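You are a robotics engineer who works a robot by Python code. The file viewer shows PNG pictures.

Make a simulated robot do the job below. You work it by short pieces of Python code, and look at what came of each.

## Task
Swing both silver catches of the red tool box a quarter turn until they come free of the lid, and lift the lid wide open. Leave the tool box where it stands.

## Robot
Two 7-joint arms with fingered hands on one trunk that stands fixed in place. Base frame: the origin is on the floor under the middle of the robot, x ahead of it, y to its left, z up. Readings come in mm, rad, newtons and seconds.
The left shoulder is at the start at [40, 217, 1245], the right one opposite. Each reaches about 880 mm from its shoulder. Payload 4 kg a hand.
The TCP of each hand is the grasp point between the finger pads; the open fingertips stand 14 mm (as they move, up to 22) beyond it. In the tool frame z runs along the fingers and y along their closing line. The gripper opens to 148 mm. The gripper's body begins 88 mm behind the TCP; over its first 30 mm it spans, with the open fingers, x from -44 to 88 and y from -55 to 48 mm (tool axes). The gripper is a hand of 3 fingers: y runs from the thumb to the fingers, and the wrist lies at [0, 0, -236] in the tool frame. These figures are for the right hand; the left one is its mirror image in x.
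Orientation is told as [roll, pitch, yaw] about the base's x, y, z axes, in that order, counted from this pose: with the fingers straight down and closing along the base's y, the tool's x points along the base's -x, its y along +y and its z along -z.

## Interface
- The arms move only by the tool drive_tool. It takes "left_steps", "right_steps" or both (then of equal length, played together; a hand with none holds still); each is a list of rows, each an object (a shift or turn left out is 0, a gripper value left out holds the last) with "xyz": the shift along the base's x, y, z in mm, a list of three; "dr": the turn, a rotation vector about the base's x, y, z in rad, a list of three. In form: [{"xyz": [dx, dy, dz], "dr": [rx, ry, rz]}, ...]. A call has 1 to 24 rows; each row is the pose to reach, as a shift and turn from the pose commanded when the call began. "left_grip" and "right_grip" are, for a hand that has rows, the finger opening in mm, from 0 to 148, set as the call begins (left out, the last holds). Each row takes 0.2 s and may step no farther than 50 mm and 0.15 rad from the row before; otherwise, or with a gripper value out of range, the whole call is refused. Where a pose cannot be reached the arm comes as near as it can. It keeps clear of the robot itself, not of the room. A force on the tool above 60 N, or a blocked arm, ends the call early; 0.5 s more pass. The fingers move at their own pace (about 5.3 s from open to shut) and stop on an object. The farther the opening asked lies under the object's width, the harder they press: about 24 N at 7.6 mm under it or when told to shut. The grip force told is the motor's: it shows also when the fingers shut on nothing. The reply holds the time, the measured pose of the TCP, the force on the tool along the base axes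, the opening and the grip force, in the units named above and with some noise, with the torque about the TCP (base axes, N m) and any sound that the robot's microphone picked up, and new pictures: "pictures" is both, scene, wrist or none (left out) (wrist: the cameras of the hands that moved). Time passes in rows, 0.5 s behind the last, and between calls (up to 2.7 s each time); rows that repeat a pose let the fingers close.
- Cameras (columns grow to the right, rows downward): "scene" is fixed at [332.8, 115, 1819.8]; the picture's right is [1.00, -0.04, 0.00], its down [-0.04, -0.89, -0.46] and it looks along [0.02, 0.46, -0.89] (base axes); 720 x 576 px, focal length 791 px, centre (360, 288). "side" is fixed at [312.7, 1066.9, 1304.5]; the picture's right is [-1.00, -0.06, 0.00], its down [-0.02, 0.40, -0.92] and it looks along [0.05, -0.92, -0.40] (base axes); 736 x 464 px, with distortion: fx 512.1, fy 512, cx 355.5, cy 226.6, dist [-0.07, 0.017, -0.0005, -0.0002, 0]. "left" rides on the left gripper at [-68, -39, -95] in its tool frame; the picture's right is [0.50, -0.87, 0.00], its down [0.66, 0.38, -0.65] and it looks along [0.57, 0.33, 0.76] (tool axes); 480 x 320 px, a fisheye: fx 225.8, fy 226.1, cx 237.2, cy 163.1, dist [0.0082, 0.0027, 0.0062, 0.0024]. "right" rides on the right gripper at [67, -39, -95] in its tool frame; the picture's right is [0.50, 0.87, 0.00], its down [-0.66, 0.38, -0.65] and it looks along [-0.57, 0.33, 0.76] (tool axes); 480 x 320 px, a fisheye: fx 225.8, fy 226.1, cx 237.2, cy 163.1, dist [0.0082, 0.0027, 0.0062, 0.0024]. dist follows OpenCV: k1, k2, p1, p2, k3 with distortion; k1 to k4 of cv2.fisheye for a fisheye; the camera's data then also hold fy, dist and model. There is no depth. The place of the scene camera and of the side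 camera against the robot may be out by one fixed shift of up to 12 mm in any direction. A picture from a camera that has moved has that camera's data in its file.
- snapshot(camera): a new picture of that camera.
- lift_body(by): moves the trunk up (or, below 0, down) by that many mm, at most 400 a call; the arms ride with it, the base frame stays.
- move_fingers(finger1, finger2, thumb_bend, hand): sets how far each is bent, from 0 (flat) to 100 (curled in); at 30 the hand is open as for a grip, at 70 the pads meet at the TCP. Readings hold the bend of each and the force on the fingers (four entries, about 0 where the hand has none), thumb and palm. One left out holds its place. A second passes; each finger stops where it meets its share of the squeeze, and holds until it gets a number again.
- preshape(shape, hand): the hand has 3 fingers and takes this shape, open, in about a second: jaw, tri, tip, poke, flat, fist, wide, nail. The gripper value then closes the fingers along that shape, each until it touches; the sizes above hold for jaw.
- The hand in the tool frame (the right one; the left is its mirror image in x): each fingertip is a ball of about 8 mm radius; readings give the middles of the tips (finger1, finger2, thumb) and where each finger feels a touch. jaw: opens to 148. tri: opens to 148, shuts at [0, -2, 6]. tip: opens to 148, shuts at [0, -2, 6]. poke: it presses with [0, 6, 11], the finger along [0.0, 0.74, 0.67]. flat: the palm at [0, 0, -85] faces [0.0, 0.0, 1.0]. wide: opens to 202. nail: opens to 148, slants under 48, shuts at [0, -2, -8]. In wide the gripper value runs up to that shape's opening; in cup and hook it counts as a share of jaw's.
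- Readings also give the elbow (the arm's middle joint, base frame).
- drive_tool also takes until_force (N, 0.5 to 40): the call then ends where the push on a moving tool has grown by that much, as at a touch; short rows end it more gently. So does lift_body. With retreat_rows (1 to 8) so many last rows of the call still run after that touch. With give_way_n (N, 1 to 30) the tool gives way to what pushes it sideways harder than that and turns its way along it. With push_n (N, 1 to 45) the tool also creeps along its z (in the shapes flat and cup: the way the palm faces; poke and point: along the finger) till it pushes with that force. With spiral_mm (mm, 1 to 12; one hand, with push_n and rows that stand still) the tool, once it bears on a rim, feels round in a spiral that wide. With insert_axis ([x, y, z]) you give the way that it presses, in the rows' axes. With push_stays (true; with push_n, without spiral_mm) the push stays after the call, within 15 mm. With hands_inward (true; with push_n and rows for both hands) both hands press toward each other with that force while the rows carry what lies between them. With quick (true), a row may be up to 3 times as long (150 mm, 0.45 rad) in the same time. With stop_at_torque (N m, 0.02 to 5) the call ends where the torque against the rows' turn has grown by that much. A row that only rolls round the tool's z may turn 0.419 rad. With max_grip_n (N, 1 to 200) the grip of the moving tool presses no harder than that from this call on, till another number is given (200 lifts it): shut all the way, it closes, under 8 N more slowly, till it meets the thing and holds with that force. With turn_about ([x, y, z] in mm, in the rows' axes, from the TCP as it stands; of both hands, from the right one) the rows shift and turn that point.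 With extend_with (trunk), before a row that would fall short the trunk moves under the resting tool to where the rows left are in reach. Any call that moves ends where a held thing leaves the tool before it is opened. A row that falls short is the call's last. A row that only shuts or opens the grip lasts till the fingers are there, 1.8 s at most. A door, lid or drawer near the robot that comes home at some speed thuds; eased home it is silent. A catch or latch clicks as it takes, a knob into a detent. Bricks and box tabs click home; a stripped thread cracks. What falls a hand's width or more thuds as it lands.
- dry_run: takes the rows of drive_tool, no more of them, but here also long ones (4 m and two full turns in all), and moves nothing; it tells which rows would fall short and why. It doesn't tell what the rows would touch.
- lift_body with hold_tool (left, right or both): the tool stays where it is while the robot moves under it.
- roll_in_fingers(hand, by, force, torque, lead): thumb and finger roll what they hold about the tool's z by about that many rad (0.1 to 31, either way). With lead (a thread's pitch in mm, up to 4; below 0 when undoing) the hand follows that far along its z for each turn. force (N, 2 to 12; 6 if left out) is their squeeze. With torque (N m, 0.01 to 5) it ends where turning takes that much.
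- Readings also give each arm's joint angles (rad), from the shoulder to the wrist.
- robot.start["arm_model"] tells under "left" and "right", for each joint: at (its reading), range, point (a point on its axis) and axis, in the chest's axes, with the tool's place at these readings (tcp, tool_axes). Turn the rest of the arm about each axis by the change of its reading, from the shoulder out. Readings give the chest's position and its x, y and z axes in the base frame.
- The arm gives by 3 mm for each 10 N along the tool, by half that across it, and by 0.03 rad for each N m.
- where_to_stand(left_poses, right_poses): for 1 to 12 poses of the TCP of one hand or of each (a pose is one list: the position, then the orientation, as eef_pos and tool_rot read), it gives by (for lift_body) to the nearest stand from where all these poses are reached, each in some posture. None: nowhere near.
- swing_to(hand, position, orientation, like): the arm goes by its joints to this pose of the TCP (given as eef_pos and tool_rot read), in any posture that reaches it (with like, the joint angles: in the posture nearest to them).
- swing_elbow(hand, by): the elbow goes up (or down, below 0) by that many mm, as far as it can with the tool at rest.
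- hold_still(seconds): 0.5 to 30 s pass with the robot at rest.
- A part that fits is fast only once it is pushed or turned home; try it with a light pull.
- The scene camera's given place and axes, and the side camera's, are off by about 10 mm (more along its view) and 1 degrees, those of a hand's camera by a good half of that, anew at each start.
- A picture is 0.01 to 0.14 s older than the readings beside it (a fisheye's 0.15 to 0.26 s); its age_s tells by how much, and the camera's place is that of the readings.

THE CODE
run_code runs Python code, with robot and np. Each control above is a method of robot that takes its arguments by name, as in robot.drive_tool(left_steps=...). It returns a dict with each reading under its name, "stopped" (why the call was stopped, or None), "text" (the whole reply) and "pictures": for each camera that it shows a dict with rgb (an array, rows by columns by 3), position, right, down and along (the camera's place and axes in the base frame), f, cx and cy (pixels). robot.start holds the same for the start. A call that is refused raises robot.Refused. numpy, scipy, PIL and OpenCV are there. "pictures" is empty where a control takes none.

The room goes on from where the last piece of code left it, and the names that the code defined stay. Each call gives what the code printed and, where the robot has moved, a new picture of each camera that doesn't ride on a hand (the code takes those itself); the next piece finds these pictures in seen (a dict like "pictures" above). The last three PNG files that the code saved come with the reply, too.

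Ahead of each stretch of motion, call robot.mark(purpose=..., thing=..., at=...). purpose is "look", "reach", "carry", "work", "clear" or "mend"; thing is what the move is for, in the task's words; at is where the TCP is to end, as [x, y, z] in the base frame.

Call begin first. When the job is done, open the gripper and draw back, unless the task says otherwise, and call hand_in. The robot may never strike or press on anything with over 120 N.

Request:
begin()

```text
The code runs in /workdir/runs/start0.
clock: 0.0
left_eef_pos: [164.8, 588.3, 1209.4]
left_tool_rot: [0.0, 0.003, -0.001]
left_ft_force: [-0.8, 0.4, -0.8]
left_torque: [0.02, -0.01, -0.01]
left_gripper_width: 147.9
left_finger_force: 0.1
left_shape: jaw
left_bend: [30.0, 30.0, 30.0]
left_finger forces: [0.1, 0.0, 0.0, 0.1, 0.1, 0.1]
left_fingertips: [[-71.0, 41.2, 6.2], [71.2, 41.5, 5.6], [-0.2, -82.1, 5.2]]
left_joint angles: [1.979, 0.386, 1.094, 1.859, -1.267, -2.169, -0.047]
left_elbow: [336.1, 377.5, 1386.4]
right_eef_pos: [383.0, 33.2, 1221.7]
right_tool_rot: [-0.001, 0.002, 0.0]
right_ft_force: [0.1, 0.0, 0.7]
right_torque: [0.0, 0.0, -0.01]
right_gripper_width: 148.1
right_finger_force: 0.1
right_shape: jaw
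right_bend: [30.0, 30.0, 30.0]
right_finger forces: [0.0, 0.0, 0.0, 0.1, 0.0, 0.0]
right_fingertips: [[71.5, 41.5, 6.5], [-71.0, 41.2, 5.9], [0.1, -81.5, 6.5]]
right_joint angles: [1.967, 0.147, -1.346, 1.721, -1.918, 2.213, 2.452]
right_elbow: [374.2, -240.1, 1393.1]
trunk travel left (down, up): [-415.0, 91.0]
chest position: [5.7, 2.8, 1244.7]
chest axes: [[1.0, -0.0002, -0.004], [0.0002, 1.0, -0.0018], [0.004, 0.0018, 1.0]]
at 0 s; pictures: scene, side
```

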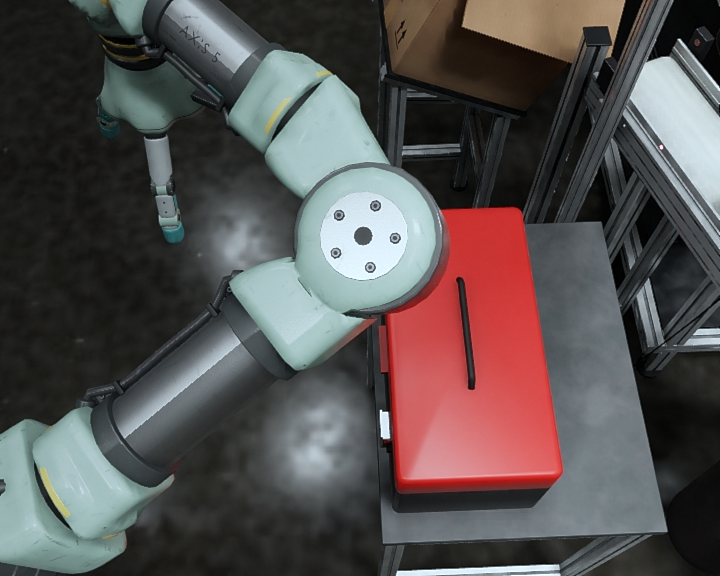

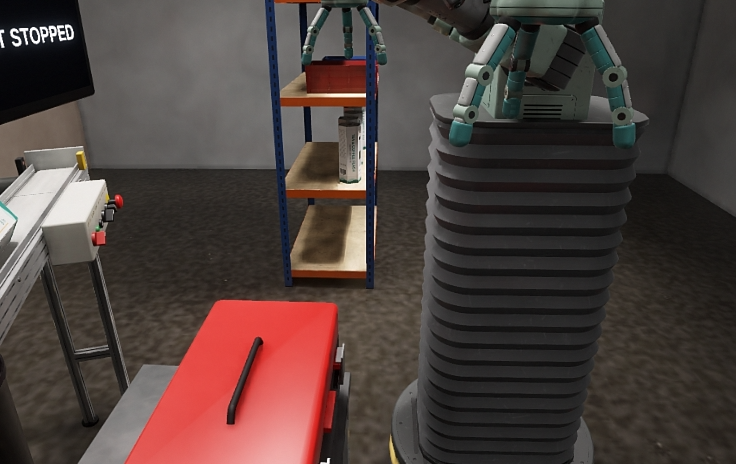

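```python
from PIL import Image
import json
print(robot.start.keys())
print(robot.start['arm_model'])
S={}
for c in ['scene','side','left','right']:
    r=robot.snapshot(camera=c)
    p=r['pictures'][c]; S[c]=p
    print(c,{k:v for k,v in p.items() if k!='rgb'})
Image.fromarray(S['left']['rgb']).resize((1440,960),Image.LANCZOS).save('l.png')
Image.fromarray(S['right']['rgb']).resize((1440,960),Image.LANCZOS).save('r.png')
```

```text
dict_keys(['stopped', 'text', 'clock', 'left_eef_pos', 'left_tool_rot', 'left_ft_force', 'left_torque', 'left_gripper_width', 'left_finger_force', 'left_shape', 'left_bend', 'left_finger forces', 'left_fingertips', 'left_joint angles', 'left_elbow', 'right_eef_pos', 'right_tool_rot', 'right_ft_force', 'right_torque', 'right_gripper_width', 'right_finger_force', 'right_shape', 'right_bend', 'right_finger forces', 'right_fingertips', 'right_joint angles', 'right_elbow', 'trunk travel left (down, up)', 'chest position', 'chest axes', 'pictures', 'arm_model'])
{'left': {'at': [1.97851, 0.38485, 1.09502, 1.85965, -1.26728, -2.1691, -0.04782], 'range': [[-1.15192, 2.96706], [-0.40143, 2.56563], [-2.56563, 2.56563], [0.03491, 2.51327], [-2.86234, 2.86234], [-2.86234, 2.86234], [-3.00197, 3.00197]], 'point': [[35.1, 144.2, 1.2], [35.1, 214.3, 1.4], [128.1, 255.4, 42.1], [330.6, 375.9, 145.7], [287.7, 454.5, 174.0], [153.4, 583.4, 206.1], [153.8, 583.5, 151.1]], 'axis': [[0.0, -1.0, -0.0018], [-0.4001, -0.0017, 0.9165], [-0.8494, -0.3748, -0.3715], [-0.1981, -0.4261, 0.8827], [0.7108, -0.6826, -0.1699], [0.8619, 0.039, 0.5055], [-0.006, -0.003, 1.0]], 'slides': [False, False, False, False, False, False, False], 'tcp': [154.9, 584.1, -29.6], 'tool_axes': [[-1.0, 0.001, -0.006], [0.001, 1.0, 0.003], [0.006, 0.003, -1.0]]}, 'right': {'at': [1.96681, 0.14591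, -1.34652, 1.72159, -1.91899, 2.21273, 2.45131], 'range': [[-1.15192, 2.96706], [-0.40143, 2.56563], [-2.56563, 2.56563], [0.03491, 2.51327], [-2.86234, 2.86234], [-2.86234, 2.86234], [-3.00197, 3.00197]], 'point': [[35.1, -148.7, 0.7], [35.1, -218.8, 0.6], [134.9, -234.8, 42.8], [369.2, -243.2, 149.1], [388.2, -156.5, 179.6], [370.5, 27.7, 217.5], [370.9, 27.9, 162.5]], 'axis': [[0.0, -1.0, -0.0018], [0.3894, 0.0017, -0.9211], [0.9113, -0.1461, 0.385], [-0.4095, -0.2217, 0.885], [-0.0935, 0.9751, 0.201], [-0.6645, 0.5529, -0.5028], [0.0063, 0.0029, -1.0]], 'slides': [False, False, False, False, False, False, False], 'tcp': [372.0, 28.4, -18.2], 'tool_axes': [[-1.0, 0.0001, -0.0063], [0.0001, 1.0, 0.0029], [0.0063, 0.0029, -1.0]]}}
scene {'position': array([ 332.8,  115. , 1819.8]), 'right': array([ 0.9991, -0.0433,  0.    ]), 'down': array([-0.0384, -0.8872, -0.4598]), 'along': array([ 0.0199,  0.4594, -0.888 ]), 'f': 791.3, 'cx': 360.0, 'cy': 288.0, 'age_s': 0.081}
side {'position': array([ 312.7, 1066.9, 1304.5]), 'right': array([-0.9984, -0.0566,  0.    ]), 'down': array([-0.0224,  0.395 , -0.9184]), 'along': array([ 0.0519, -0.917 , -0.3956]), 'f': 512.1, 'cx': 355.5, 'cy': 226.6, 'fy': 512.0, 'dist': array([-0.07  ,  0.017 , -0.0005, -0.0002,  0.    ]), 'model': 'radial', 'age_s': 0.088}
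left {'position': array([ 233.5,  550. , 1306.1]), 'right': array([-0.5014, -0.8652,  0.0032]), 'down': array([-0.6534,  0.381 ,  0.6541]), 'along': array([-0.5672,  0.3258, -0.7564]), 'f': 225.8, 'cx': 237.2, 'cy': 163.1, 'fy': 226.1, 'dist': array([0.0082, 0.0027, 0.0062, 0.0024]), 'model': 'fisheye', 'age_s': 0.182}
right {'position': array([ 312.5,   -6.3, 1316.9]), 'right': array([-0.4991,  0.8666, -0.0009]), 'down': array([0.6563, 0.3787, 0.6526]), 'along': array([ 0.5658,  0.3251, -0.7577]), 'f': 225.8, 'cx': 237.2, 'cy': 163.1, 'fy': 226.1, 'dist': array([0.0082, 0.0027, 0.0062, 0.0024]), 'model': 'fisheye', 'age_s': 0.181}
at 0 s; pictures: l.png, r.png
```

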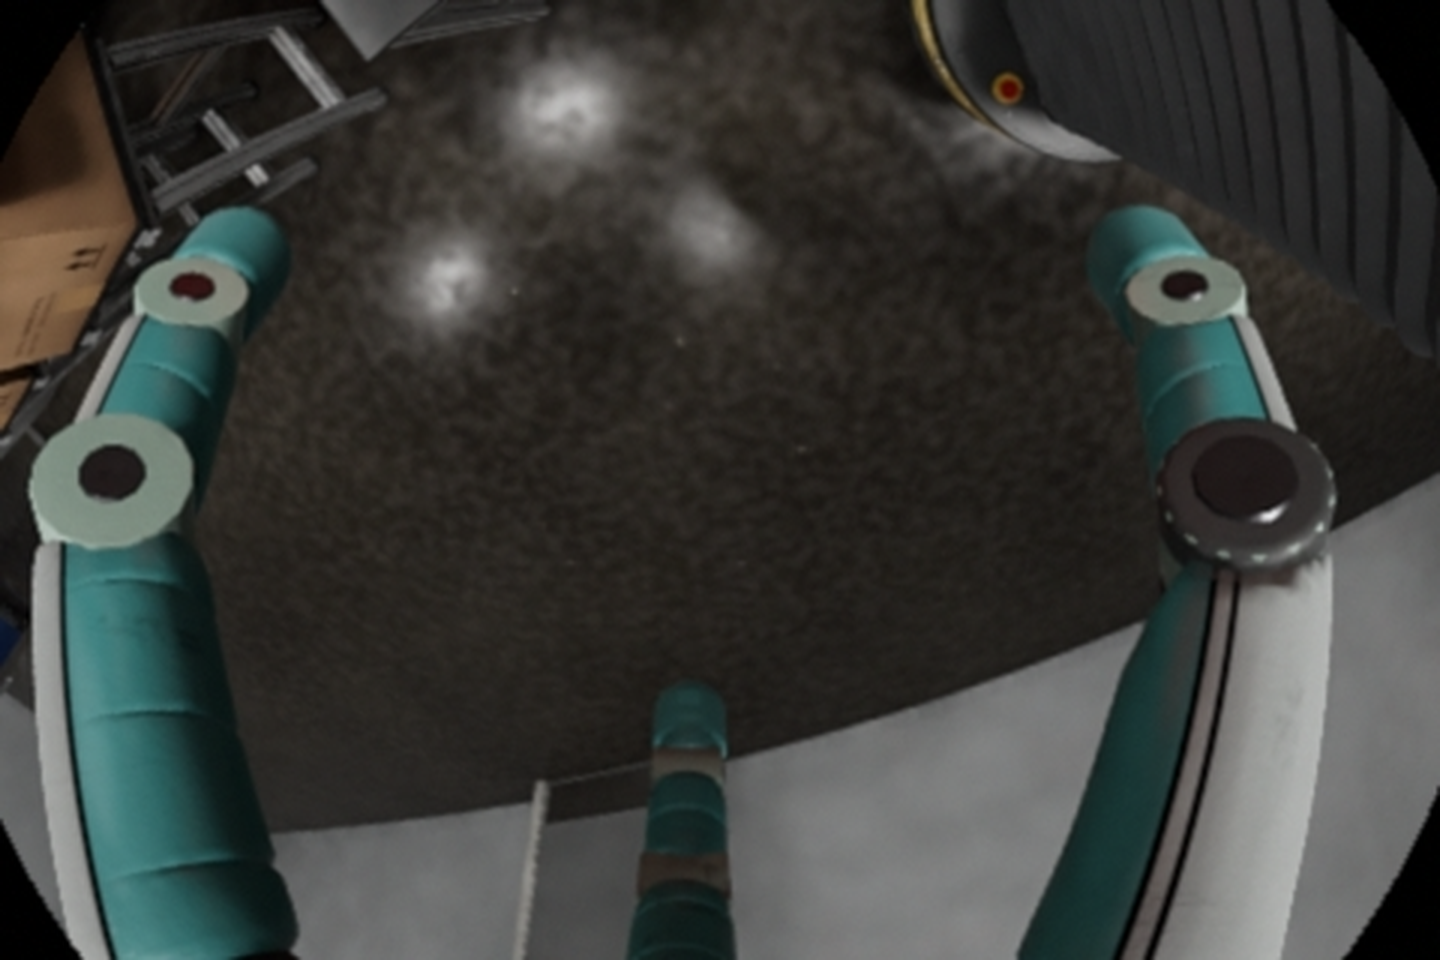

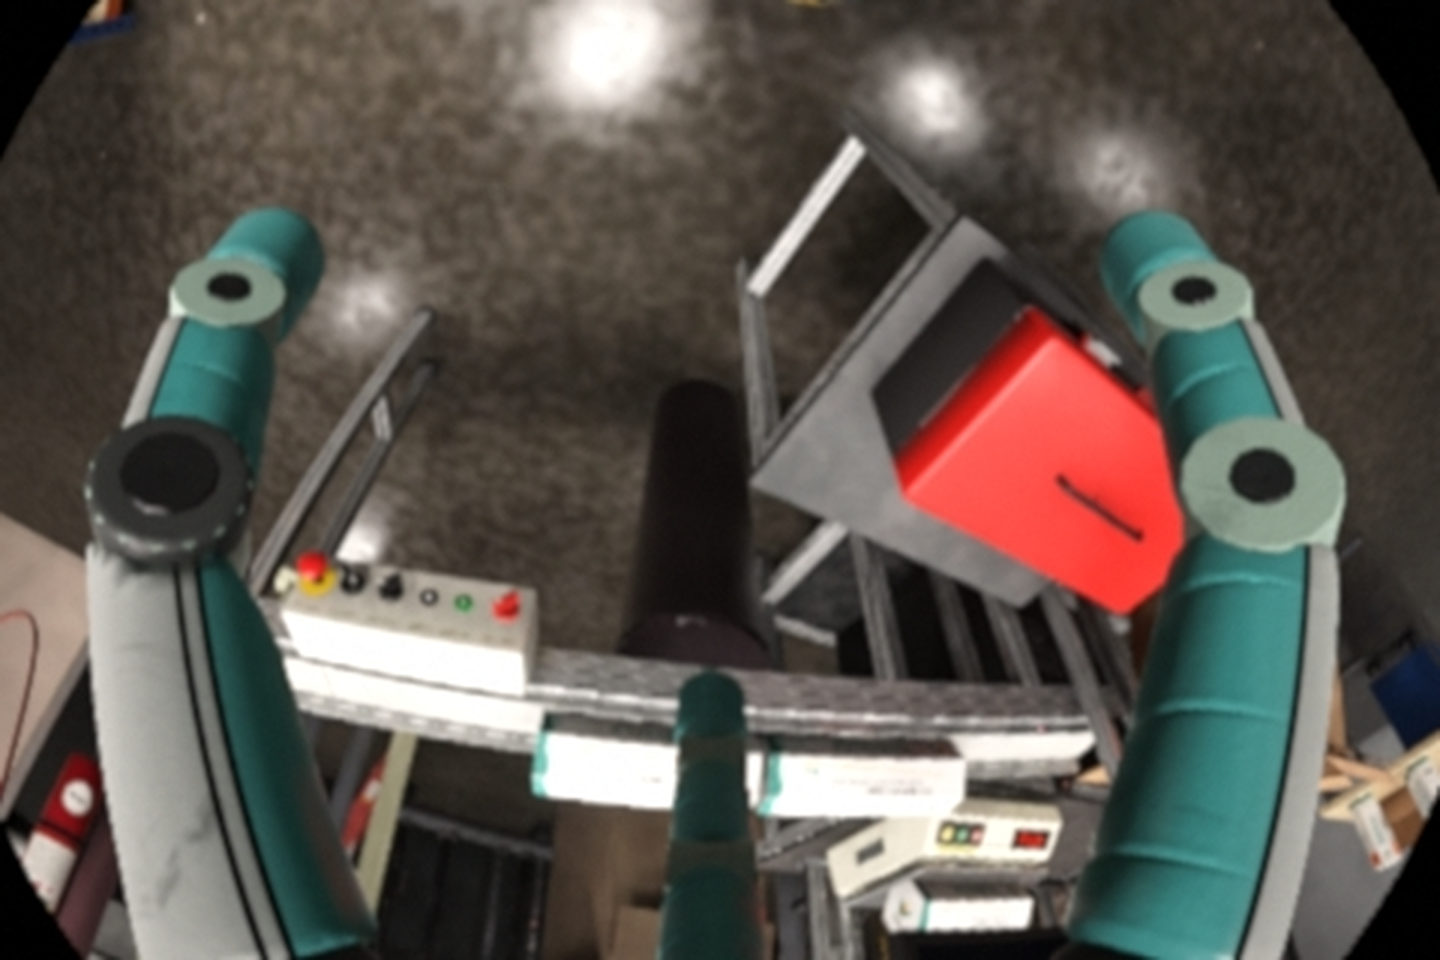

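```python
import cv2
def crop(p,box,s,name,gamma=1.0):
    a=p['rgb'] if isinstance(p,dict) else p
    a=(255*(a/255.)**gamma).astype(np.uint8)
    im=Image.fromarray(a).crop(box); im=im.resize((im.width*s,im.height*s),Image.BICUBIC); im.save(name)
def avg(c,n=8):
    ps=[robot.snapshot(camera=c)['pictures'][c] for i in range(n)]
    p=dict(ps[-1]); p['rgb']=np.mean([q['rgb'].astype(float) for q in ps],0).round().astype(np.uint8)
    for k in ['position','right','down','along']:
        p[k]=np.mean([q[k] for q in ps],0)
    return p
for c in ['scene','side','right']: S[c]=avg(c)
crop(S['scene'],(340,190,600,550),4,'a.png',0.7)
crop(S['side'],(200,280,400,464),6,'b.png',0.7)
crop(S['right'],(270,60,410,220),8,'c.png',0.7)
```

```text
at 0 s; pictures: a.png, b.png, c.png
```

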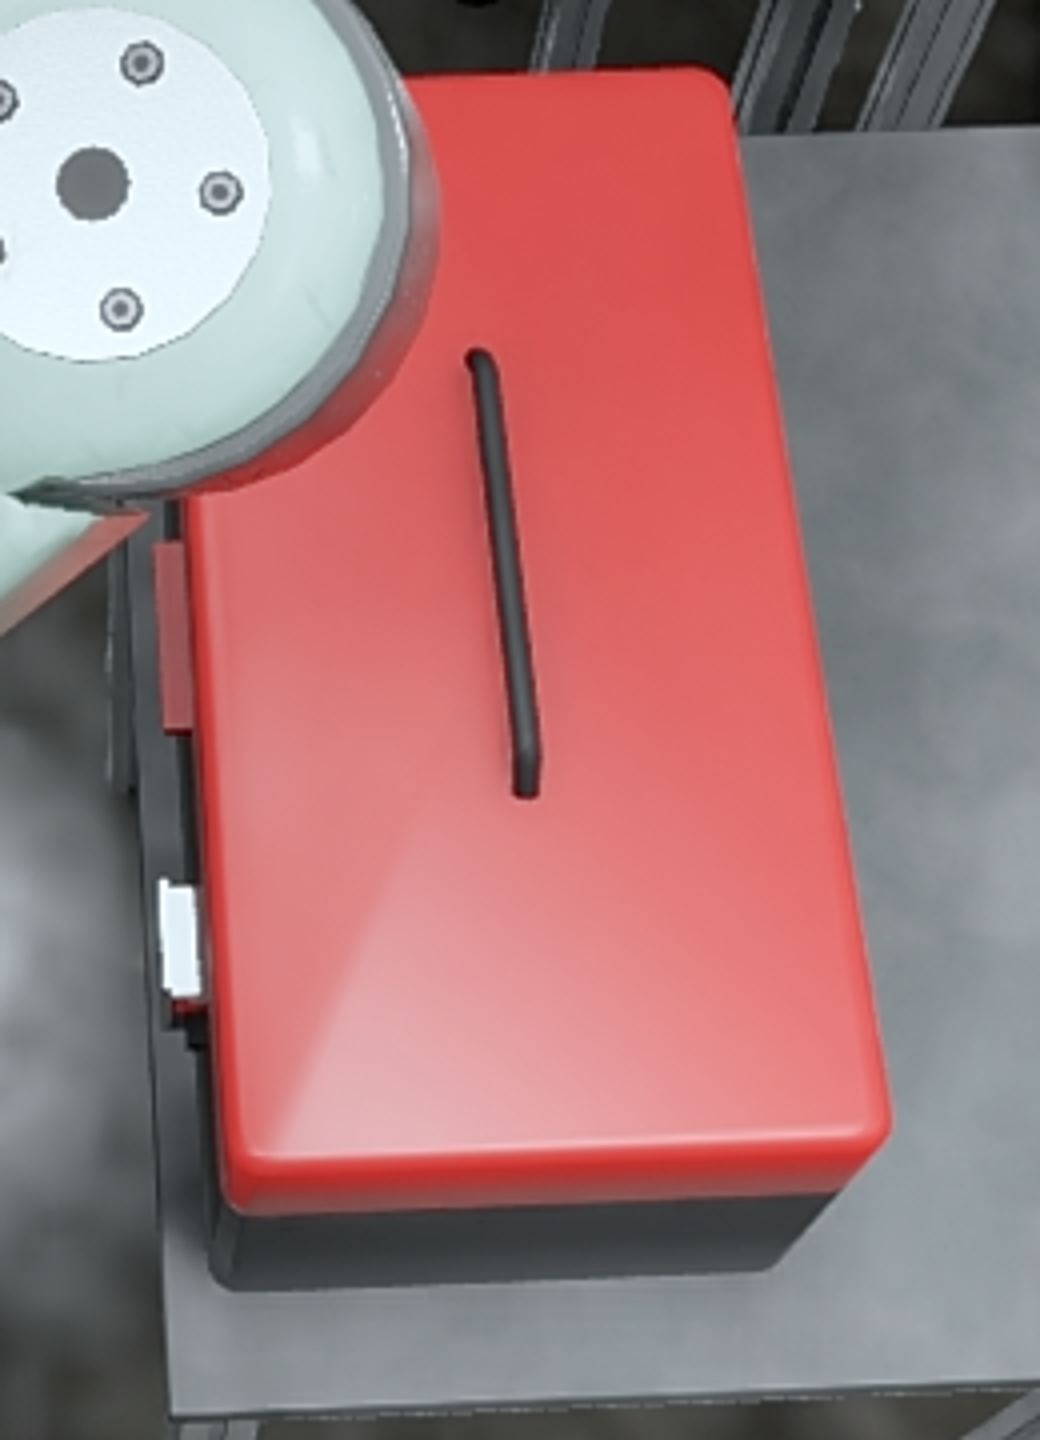

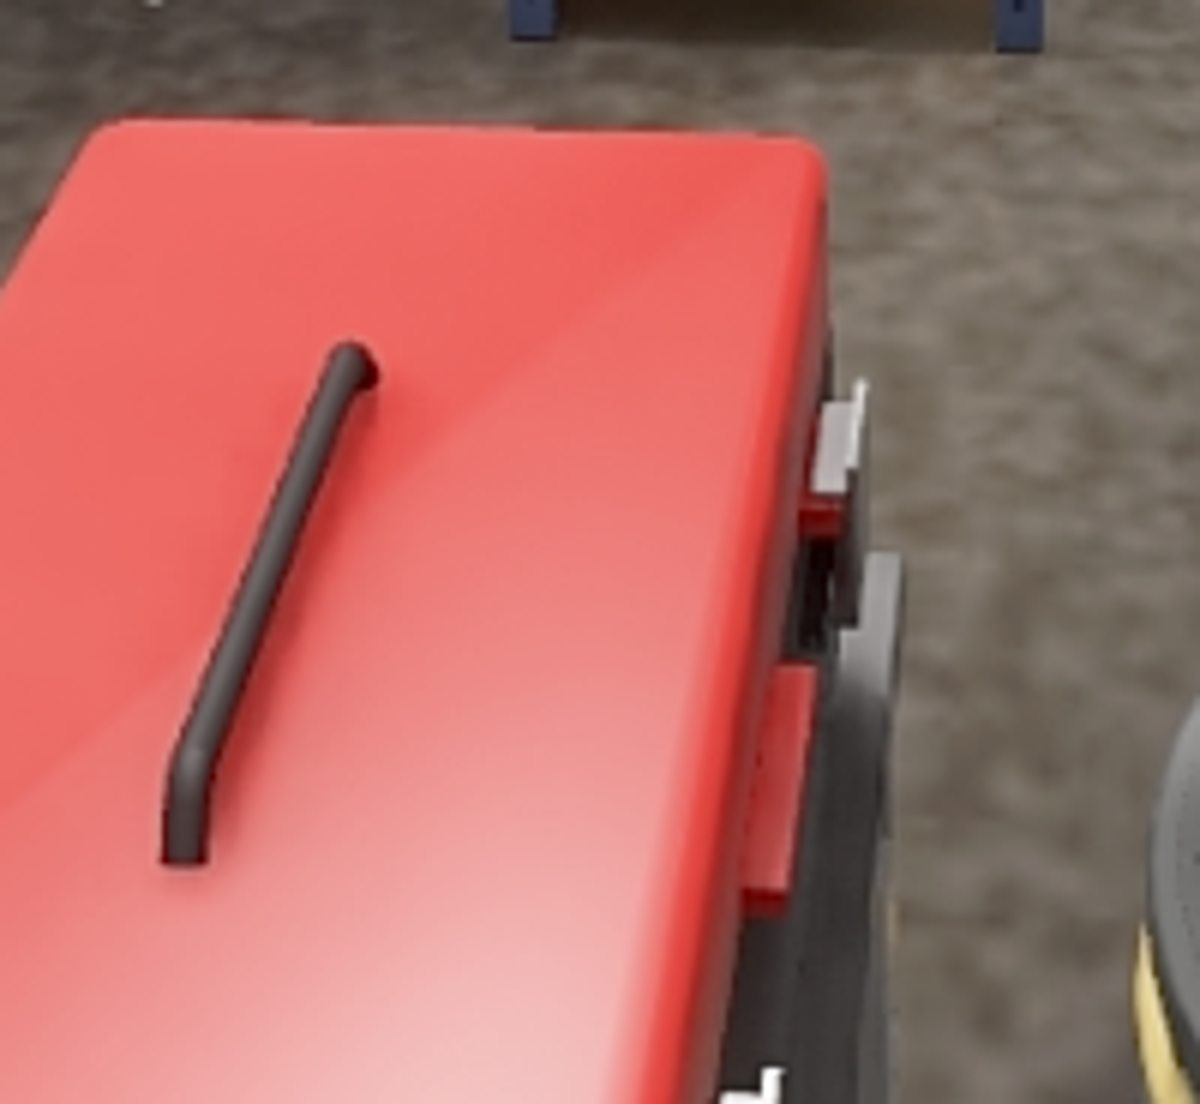

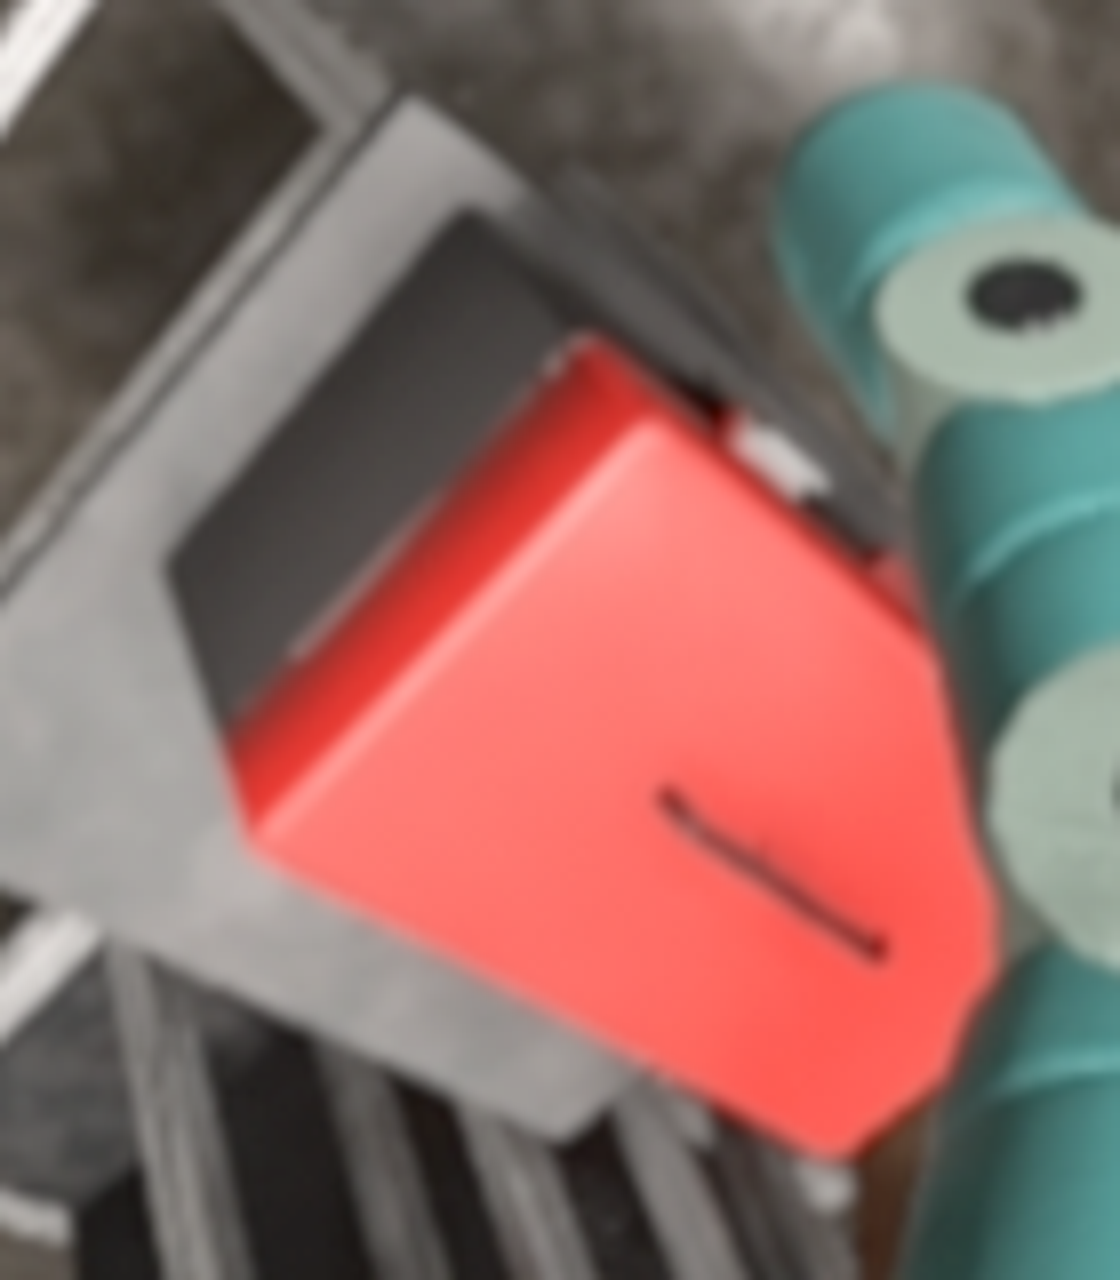

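```python
from scipy.spatial.transform import Rotation as Rot
np.set_printoptions(precision=3,suppress=True,linewidth=150)
def Kof(p): return np.array([[p['f'],0,p['cx']],[0,p.get('fy',p['f']),p['cy']],[0,0,1.]])
def Rc(p): return np.array([p['right'],p['down'],p['along']]).T
def ray(p,uv):
    uv=np.array(uv,float).reshape(1,1,2); m=p.get('model')
    if m=='fisheye': n=cv2.fisheye.undistortPoints(uv,Kof(p),np.array(p['dist'],float)).ravel()
    elif m=='radial': n=cv2.undistortPoints(uv,Kof(p),np.array(p['dist'],float)).ravel()
    else: n=np.array([(uv[0,0,0]-p['cx'])/p['f'],(uv[0,0,1]-p['cy'])/p['f']])
    d=Rc(p)@np.array([n[0],n[1],1]); return np.array(p['position'],float),d/np.linalg.norm(d)
def proj(p,X):
    X=np.atleast_2d(np.array(X,float)); c=(X-p['position'])@Rc(p); m=p.get('model')
    if m=='fisheye':
        r=np.hypot(c[:,0],c[:,1]); th=np.arctan2(r,c[:,2]); k=p['dist']
        td=th*(1+k[0]*th**2+k[1]*th**4+k[2]*th**6+k[3]*th**8)
        return np.c_[p['cx']+p['f']*td*c[:,0]/r,p['cy']+p['fy']*td*c[:,1]/r]
    d=np.array(p['dist'],float) if m else np.zeros(5)
    return cv2.projectPoints(c,np.zeros(3),np.zeros(3),Kof(p),d)[0].reshape(-1,2)
def tri(*obs):
    A=np.zeros((3,3));b=np.zeros(3);rs=[ray(p,uv) for p,uv in obs]
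    for o,d in rs:
        M=np.eye(3)-np.outer(d,d);A+=M;b+=M@o
    X=np.linalg.solve(A,b)
    return X,[round(float(np.linalg.norm(np.cross(X-o,d))),1) for o,d in rs]
def onplane(p,uv,ax,val):
    o,d=ray(p,uv); return o+d*(val-o[ax])/d[ax]
a=lambda x,y:(S['scene'],(340+x/4-.5,190+y/4-.5))
b=lambda x,y:(S['side'],(200+x/6-.5,280+y/6-.5))
c=lambda x,y:(S['right'],(270+x/8-.5,60+y/8-.5))
print('handle foot -y',tri(a(526,790),b(360,375),c(665,795)),tri(a(526,790),b(360,375)))
print('handle foot +y',tri(a(476,360),b(184,855),c(878,948)),tri(a(476,360),b(184,855)))
print('tab -y front',tri(a(165,730),b(817,667)))
print('tab +y front',tri(a(154,543),b(790,890)))
print('catch top -y',tri(a(166,990),b(862,380)))
print('catch top +y',tri(a(163,880),b(853,467)))
print('hook in -y',tri(a(200,995),b(822,403)))
print('hook in +y',tri(a(194,886),b(812,491)))
print('lid corner front -y',tri(a(240,1165),b(815,143),c(650,420)))
print('lid corner back -y',tri(a(885,1135),b(105,122),c(255,845)))
print('table corner',tri(a(170,1415),b(903,553),c(410,97)))
print('box bottom front',tri(a(215,1288),c(470,208)))
crop(S['scene'],(370,400,405,460),18,'a.png',0.6)
crop(S['side'],(322,335,357,395),18,'b.png',0.6)
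```

```text
handle foot -y (array([483.435, 465.838, 860.115]), [7.7, 2.2, 9.6]) (array([488.662, 462.795, 858.036]), [2.0, 2.0])
handle foot +y (array([483.568, 622.509, 860.244]), [7.4, 1.5, 8.4]) (array([488.4  , 619.888, 856.888]), [2.2, 2.2])
tab -y front (array([375.117, 506.518, 811.846]), [2.9, 2.9])
tab +y front (array([374.822, 576.422, 811.832]), [3.2, 3.2])
catch top -y (array([370.876, 412.17 , 824.815]), [1.9, 1.9])
catch top +y (array([371.075, 448.926, 825.368]), [2.8, 2.8])
hook in -y (array([381.757, 412.265, 817.177]), [2.3, 2.3])
hook in +y (array([381.462, 449.005, 817.58 ]), [2.8, 2.8])
lid corner front -y (array([383.629, 348.893, 856.673]), [7.5, 2.9, 10.3])
lid corner back -y (array([582.953, 350.207, 855.144]), [6.2, 2.2, 8.2])
table corner (array([363.449, 303.855, 679.892]), [8.2, 2.7, 10.9])
box bottom front (array([380.769, 345.443, 691.711]), [8.7, 8.7])
at 0 s; pictures: a.png, b.png
```

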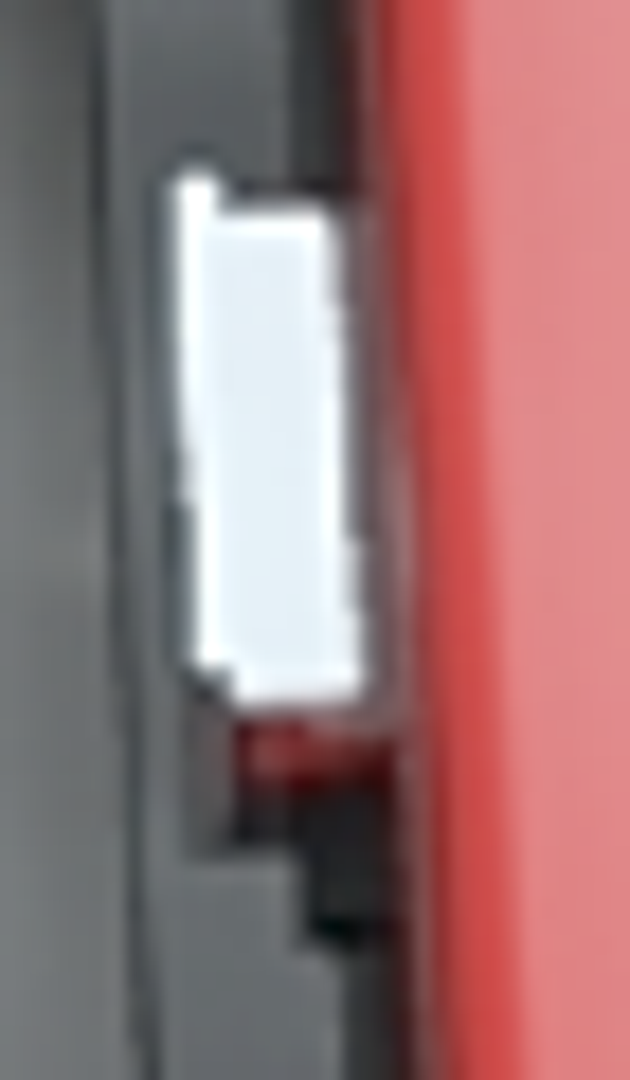

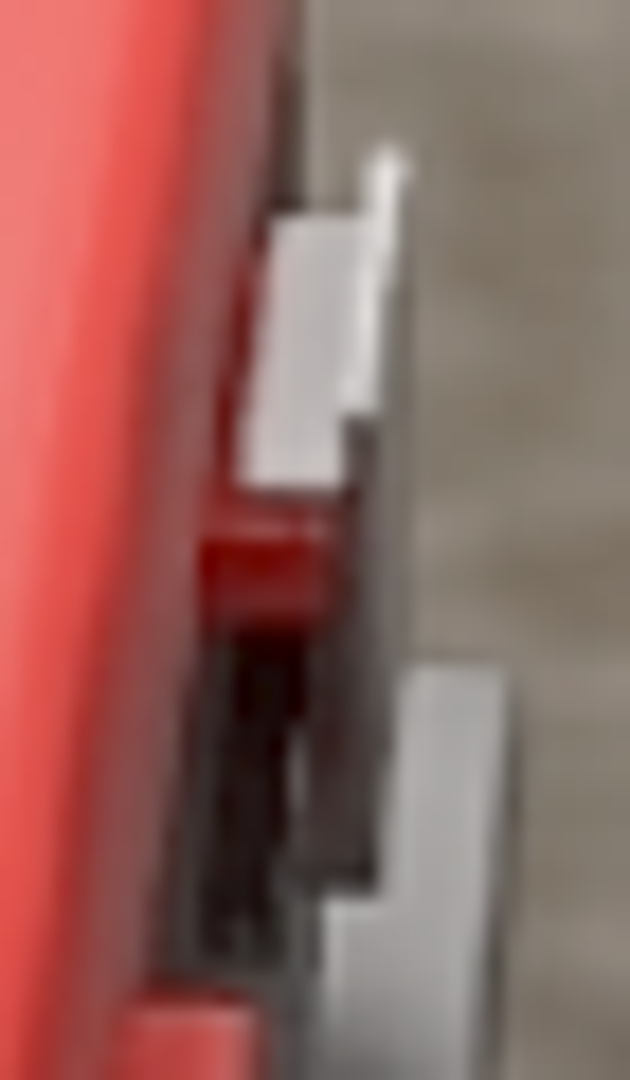

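```python
R0=np.diag([-1.,1,-1])
def Rtool(rpy): return Rot.from_euler('xyz',rpy).as_matrix()@R0
def tips(r,h='left'): return np.array(r[h+'_eef_pos'])+np.array(r[h+'_fingertips'])@Rtool(r[h+'_tool_rot']).T
a2=lambda x,y:(S['scene'],(370+x/18-.5,400+y/18-.5))
b2=lambda x,y:(S['side'],(322+x/18-.5,335+y/18-.5))
for n,q in dict(platebot=(378,895),platetop=(380,415),platetop_in=(343,415),hook=(240,488),lugtop=(330,535),lugbot=(322,628),lug_in=(200,628),blockbot=(275,965),blockbot_in=(195,965)).items():
    print(n,onplane(*b2(*q),1,449))
print('catch2 top -y',onplane(*b(780,1070),2,825))
for h in ['left','right']:
    T=tips(robot.start,h); print(h,T,proj(S['side'],T),proj(S['scene'],T))
from PIL import ImageDraw
def overlay(p,box,s,name,pts=(),lines=(),gamma=0.8,balls=()):
    a_=(255*(p['rgb']/255.)**gamma).astype(np.uint8)
    im=Image.fromarray(a_).crop(box); im=im.resize((im.width*s,im.height*s),Image.BICUBIC); d=ImageDraw.Draw(im)
    f=lambda X:(proj(p,X)+.5-np.array(box[:2]))*s
    for X in pts:
        u,v=f(X)[0]; d.ellipse([u-3,v-3,u+3,v+3],outline='yellow')
    for X in balls:
        u,v=f(X)[0]; r=8*p['f']/np.linalg.norm(X-p['position'])*s; d.ellipse([u-r,v-r,u+r,v+r],outline='yellow')
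    for A,B in lines:
        d.line([tuple(q) for q in f(np.linspace(A,B,12))],fill='lime')
    im.save(name)
overlay(S['side'],(280,0,660,170),4,'a.png',balls=list(tips(robot.start,'left'))+list(tips(robot.start,'right')))
overlay(S['scene'],(80,80,220,260),5,'b.png',balls=list(tips(robot.start,'left')))
P0=np.array(robot.start['left_eef_pos'])
for pit in [-1.0,-1.3,-1.57]:
    rows=[{'xyz':list(np.array(q)-P0),'dr':[0,pit,0]} for q in ([280,430,830],[365,430,800],[300,430,800],[300,652,800],[365,652,800])]
    print(pit,robot.dry_run(left_steps=rows)['text'])
```

```text
platebot [367.594 449.    774.434]
platetop [366.881 449.    825.021]
platetop_in [369.954 449.    824.884]
hook [378.648 449.    816.981]
lugtop [371.195 449.    812.458]
lugbot [371.995 449.    802.711]
lug_in [382.272 449.    802.223]
blockbot [376.519 449.    766.358]
blockbot_in [383.397 449.    766.006]
catch2 top -y [367.325 636.483 825.   ]
left [[ 235.822  629.429 1202.987]
 [  93.625  629.871 1204.014]
 [ 164.902  506.2   1204.199]] [[473.676 135.963]
 [639.416 138.549]
 [521.792 109.663]] [[239.437 116.951]
 [ 94.482 120.844]
 [157.876 224.992]]
right [[ 311.487   74.693 1215.302]
 [ 453.988   74.394 1215.617]
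 [ 382.887  -48.306 1215.282]] [[386.349  59.863]
 [310.2    59.307]
 [352.159  54.176]] [[ 330.129  768.609]
 [ 546.827  758.236]
 [ 457.656 1007.714]]
-1.0 every row is in reach
left fingertips at the last pose, as now bent (base frame): [[407.0, 692.0, 859.0], [330.0, 692.0, 739.0], [368.0, 569.0, 799.0]]
-1.3 every row is in reach
left fingertips at the last pose, as now bent (base frame): [[388.0, 692.0, 869.0], [350.0, 692.0, 732.0], [369.0, 569.0, 801.0]]
-1.57 every row is in reach
left fingertips at the last pose, as now bent (base frame): [[369.0, 692.0, 873.0], [369.0, 692.0, 731.0], [369.0, 569.0, 802.0]]
at 0 s; pictures: scene, side, a.png, b.png
```

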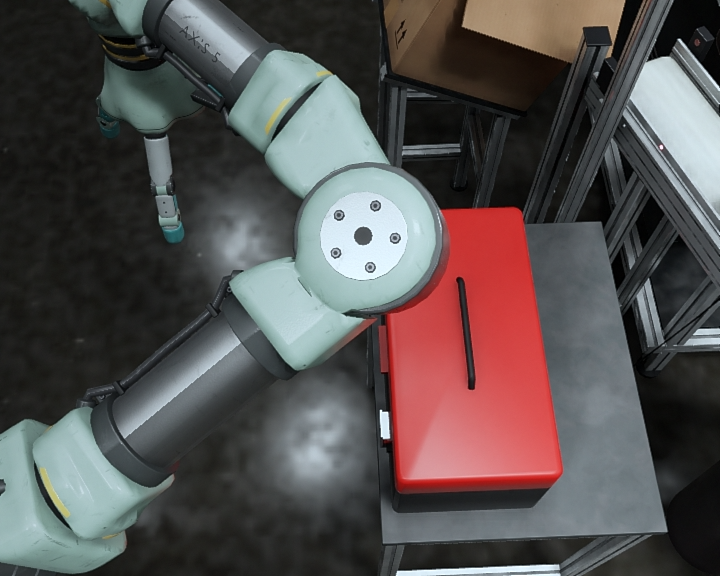

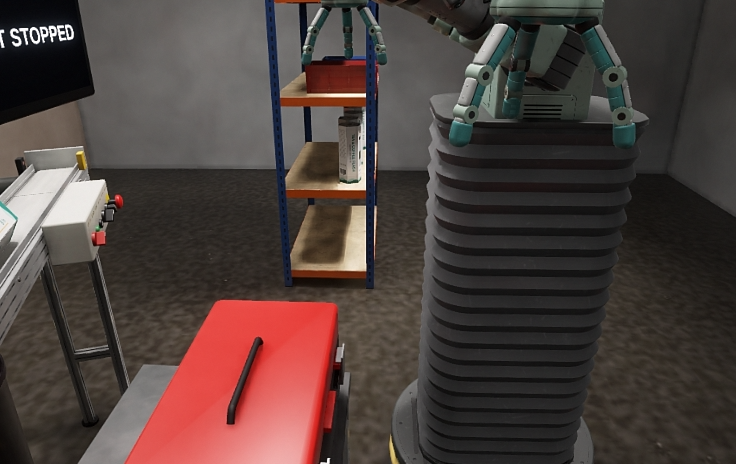

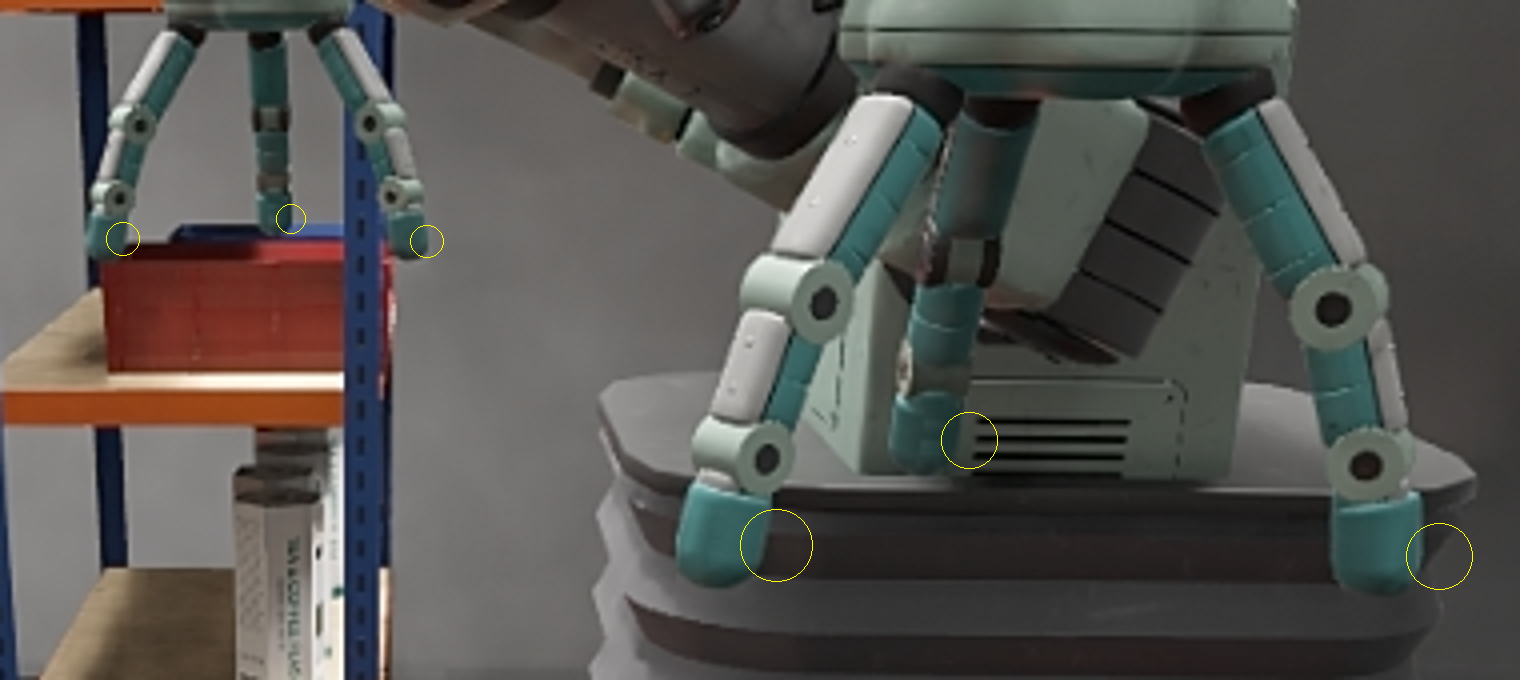

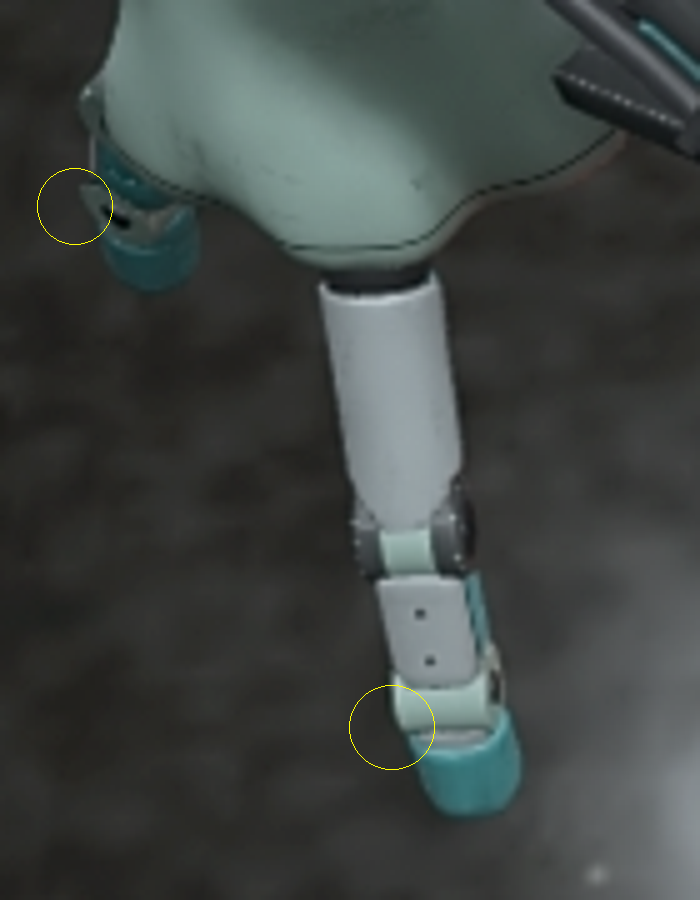

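```python
def Rp(deg): return Rot.from_euler('y',-deg,degrees=True).as_matrix()@Rot.from_euler('z',-90,degrees=True).as_matrix()@R0
cmdP=np.array(robot.start['left_eef_pos'],float); cmdR=Rtool(robot.start['left_tool_rot'])
def rows_of(poses): return [{'xyz':[float(v) for v in (P-cmdP)],'dr':[float(v) for v in Rot.from_matrix(R@cmdR.T).as_rotvec()]} for P,R in poses]
TH=np.array([0,-82,6.])
def by_thumb(X,deg,th=None): 
    R=Rp(deg); return np.array(X,float)-R@(TH if th is None else th),R
poses=[by_thumb([295,425,855],45),by_thumb([385,425,832],45),by_thumb([330,425,785],45),by_thumb([385,647,832],45),by_thumb([330,647,785],45),
 (np.array([370,536,810.]),Rp(90)),(np.array([440,536,960.]),Rp(55)),(np.array([590,536,1025.]),Rp(30)),(np.array([660,536,1010.]),Rp(20))]
print(robot.dry_run(left_steps=rows_of(poses))['text'])
```

```text
left hand would fall short: row 1, 6, 7 (row 1: joint 4 at its end (1 is at the shoulder); short by 149.0 mm and 0.681 rad; another posture of the arm reaches the last pose; with extend_with the robot looks for a place from which the rows are in reach)
left fingertips at the last pose, as now bent (base frame): [[699.0, 464.0, 1021.0], [699.0, 606.0, 1021.0], [583.0, 535.0, 979.0]]
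at 0 s; pictures: scene, side
```

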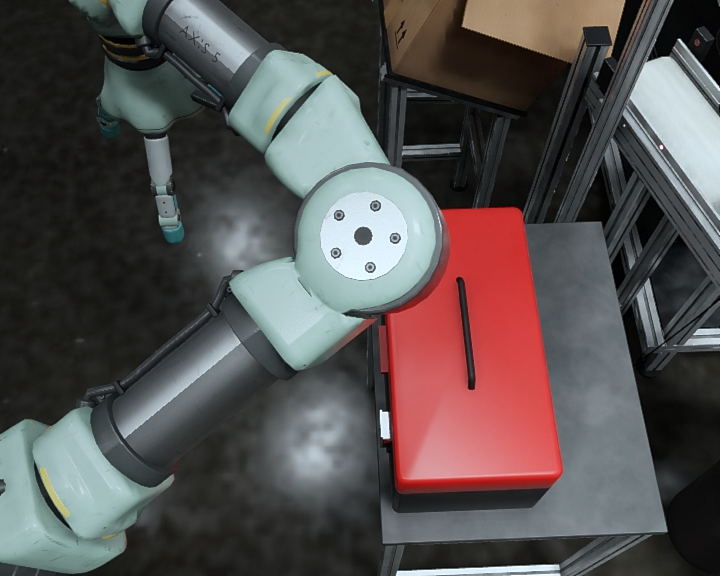

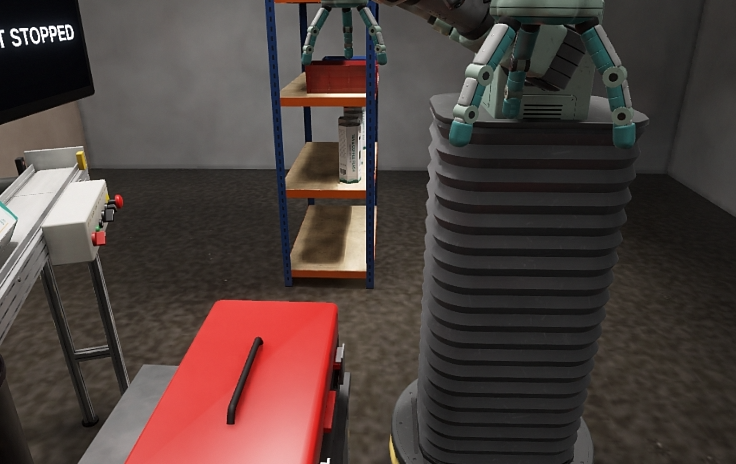

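```python
from scipy.optimize import least_squares
M=robot.start['arm_model']['left']; q0=np.array(M['at']); lim=np.array(M['range'])
chP=np.array(robot.start['chest position']); chA=np.array(robot.start['chest axes']).T
def fk(q,dz=0):
    R=np.eye(3);t=np.zeros(3);pts=[]
    for i in range(7):
        p=np.array(M['point'][i]);ax=np.array(M['axis'][i]);ax/=np.linalg.norm(ax)
        pts.append(R@p+t)
        Ri=Rot.from_rotvec(ax*(q[i]-q0[i])).as_matrix()
        t=t+R@(p-Ri@p);R=R@Ri
    P=R@np.array(M['tcp'])+t; RR=R@np.array(M['tool_axes']).T
    o=chP+[0,0,dz]
    return chA@P+o,chA@RR,np.array(pts)@chA.T+o
print(fk(q0))
for q4 in [0.035,0.3,1,1.86,2.2,2.51]:
    q=q0.copy();q[3]=q4;p=fk(q)[2];print(q4,np.linalg.norm(p[5]-p[1]))
def ik(P,R,qs,dz=0):
    def res(q):
        p,r,_=fk(q,dz); return np.r_[p-P,300*Rot.from_matrix(r@R.T).as_rotvec(),2*(q-qs)]
    s=least_squares(res,np.clip(qs,lim[:,0]+1e-3,lim[:,1]-1e-3),bounds=(lim[:,0],lim[:,1])); return s.x,np.linalg.norm(s.fun[:6])
def interp(A,B,n,ease=True,bow=(0,0,0)):
    rv=Rot.from_matrix(B[1]@A[1].T).as_rotvec(); out=[]
    for i in range(1,n+1):
        s=i/n
        if ease: s=s*s*(3-2*s)
        out.append((A[0]+(B[0]-A[0])*s+np.array(bow)*4*s*(1-s),Rot.from_rotvec(rv*s).as_matrix()@A[1]))
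    return out
def sim(ps,q,dz=0,every=1):
    for i,(P,R) in enumerate(ps):
        q,e=ik(P,R,q,dz); pts=fk(q,dz)[2]
        if (i+1)%every==0: print(P.round(),q.round(2),round(e,1),'elbow',pts[3].round(),'wrist',pts[5].round())
    return q
path=interp((cmdP,cmdR),poses[0],8,False)
q=sim(path,q0)
for A,B in zip(poses[:-1],poses[1:]): q=sim(interp(A,B,4,False),q,every=4)
```

```text
(array([ 160.598,  586.816, 1213.429]), array([[-1.   ,  0.001,  0.002],
       [ 0.001,  1.   ,  0.001],
       [-0.002,  0.001, -1.   ]]), array([[  40.834,  146.995, 1245.5  ],
       [  40.848,  217.096, 1245.574],
       [ 134.019,  258.25 , 1285.828],
       [ 336.958,  378.896, 1388.401],
       [ 294.187,  457.556, 1416.731],
       [ 160.041,  586.54 , 1449.136],
       [ 160.221,  586.541, 1394.135]]))
0.035 643.9875167528651
0.3 644.928500870696
1 594.6143832087733
1.86 438.2495513589336
2.2 353.92235761731837
2.51 269.93934601642155
[ 188.  568. 1173.] [ 1.87  0.31  1.16  2.05 -1.13 -2.14 -0.31] 0.0 elbow [ 361.  355. 1358.] wrist [ 169.  552. 1407.]
[ 211.  547. 1136.] [ 1.8   0.25  1.23  2.22 -0.97 -2.14 -0.55] 0.0 elbow [ 377.  335. 1333.] wrist [ 170.  519. 1367.]
[ 234.  527. 1100.] [ 1.74  0.2   1.34  2.36 -0.78 -2.16 -0.78] 0.0 elbow [ 387.  317. 1310.] wrist [ 169.  491. 1324.]
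[ 257.  507. 1063.] [ 1.69  0.16  1.49  2.46 -0.57 -2.21 -1.  ] 0.0 elbow [ 394.  304. 1290.] wrist [ 168.  468. 1278.]
[ 280.  486. 1027.] [ 1.65  0.14  1.68  2.51 -0.33 -2.27 -1.19] 2.6 elbow [ 398.  297. 1269.] wrist [ 169.  453. 1231.]
[303. 466. 990.] [ 1.6   0.13  1.88  2.51 -0.08 -2.34 -1.37] 5.3 elbow [ 399.  294. 1246.] wrist [ 172.  443. 1182.]
[326. 445. 954.] [ 1.55  0.13  2.09  2.49  0.15 -2.42 -1.55] 0.0 elbow [ 399.  291. 1224.] wrist [ 174.  429. 1133.]
[349. 425. 917.] [ 1.49  0.13  2.25  2.41  0.33 -2.48 -1.7 ] 0.0 elbow [ 397.  287. 1197.] wrist [ 182.  425. 1084.]
[439. 425. 894.] [ 1.42 -0.1   2.14  2.17  0.24 -2.1  -1.57] 0.0 elbow [ 400.  205. 1176.] wrist [ 272.  425. 1061.]
[384. 425. 847.] [ 1.33  0.01  2.3   2.19  0.39 -2.25 -1.67] 0.0 elbow [ 390.  244. 1138.] wrist [ 217.  425. 1014.]
[439. 647. 894.] [ 1.27  0.41  1.94  1.46  0.07 -2.02 -1.36] 0.0 elbow [ 346.  390. 1140.] wrist [ 272.  647. 1061.]
[384. 647. 847.] [ 1.17  0.47  2.06  1.48  0.15 -2.09 -1.45] 0.0 elbow [ 323.  407. 1109.] wrist [ 217.  647. 1014.]
[370. 536. 810.] [ 0.66  0.23  2.3   1.32  1.85 -2.82 -0.85] 0.1 elbow [240. 324. 957.] wrist [134. 536. 810.]
[440. 536. 960.] [ 1.06  0.09  1.68  1.99  1.17 -2.86 -0.44] 0.0 elbow [ 355.  280. 1067.] wrist [ 247.  536. 1095.]
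[ 590.  536. 1025.] [ 1.11  0.19  0.92  1.38  0.54 -2.39 -0.1 ] 0.0 elbow [ 365.  311. 1103.] wrist [ 472.  536. 1229.]
[ 660.  536. 1010.] [ 1.27  0.37  0.64  0.69  0.36 -1.99 -0.03] 0.0 elbow [ 367.  366. 1168.] wrist [ 579.  536. 1231.]
at 0 s; pictures: none, as the robot has not moved
```

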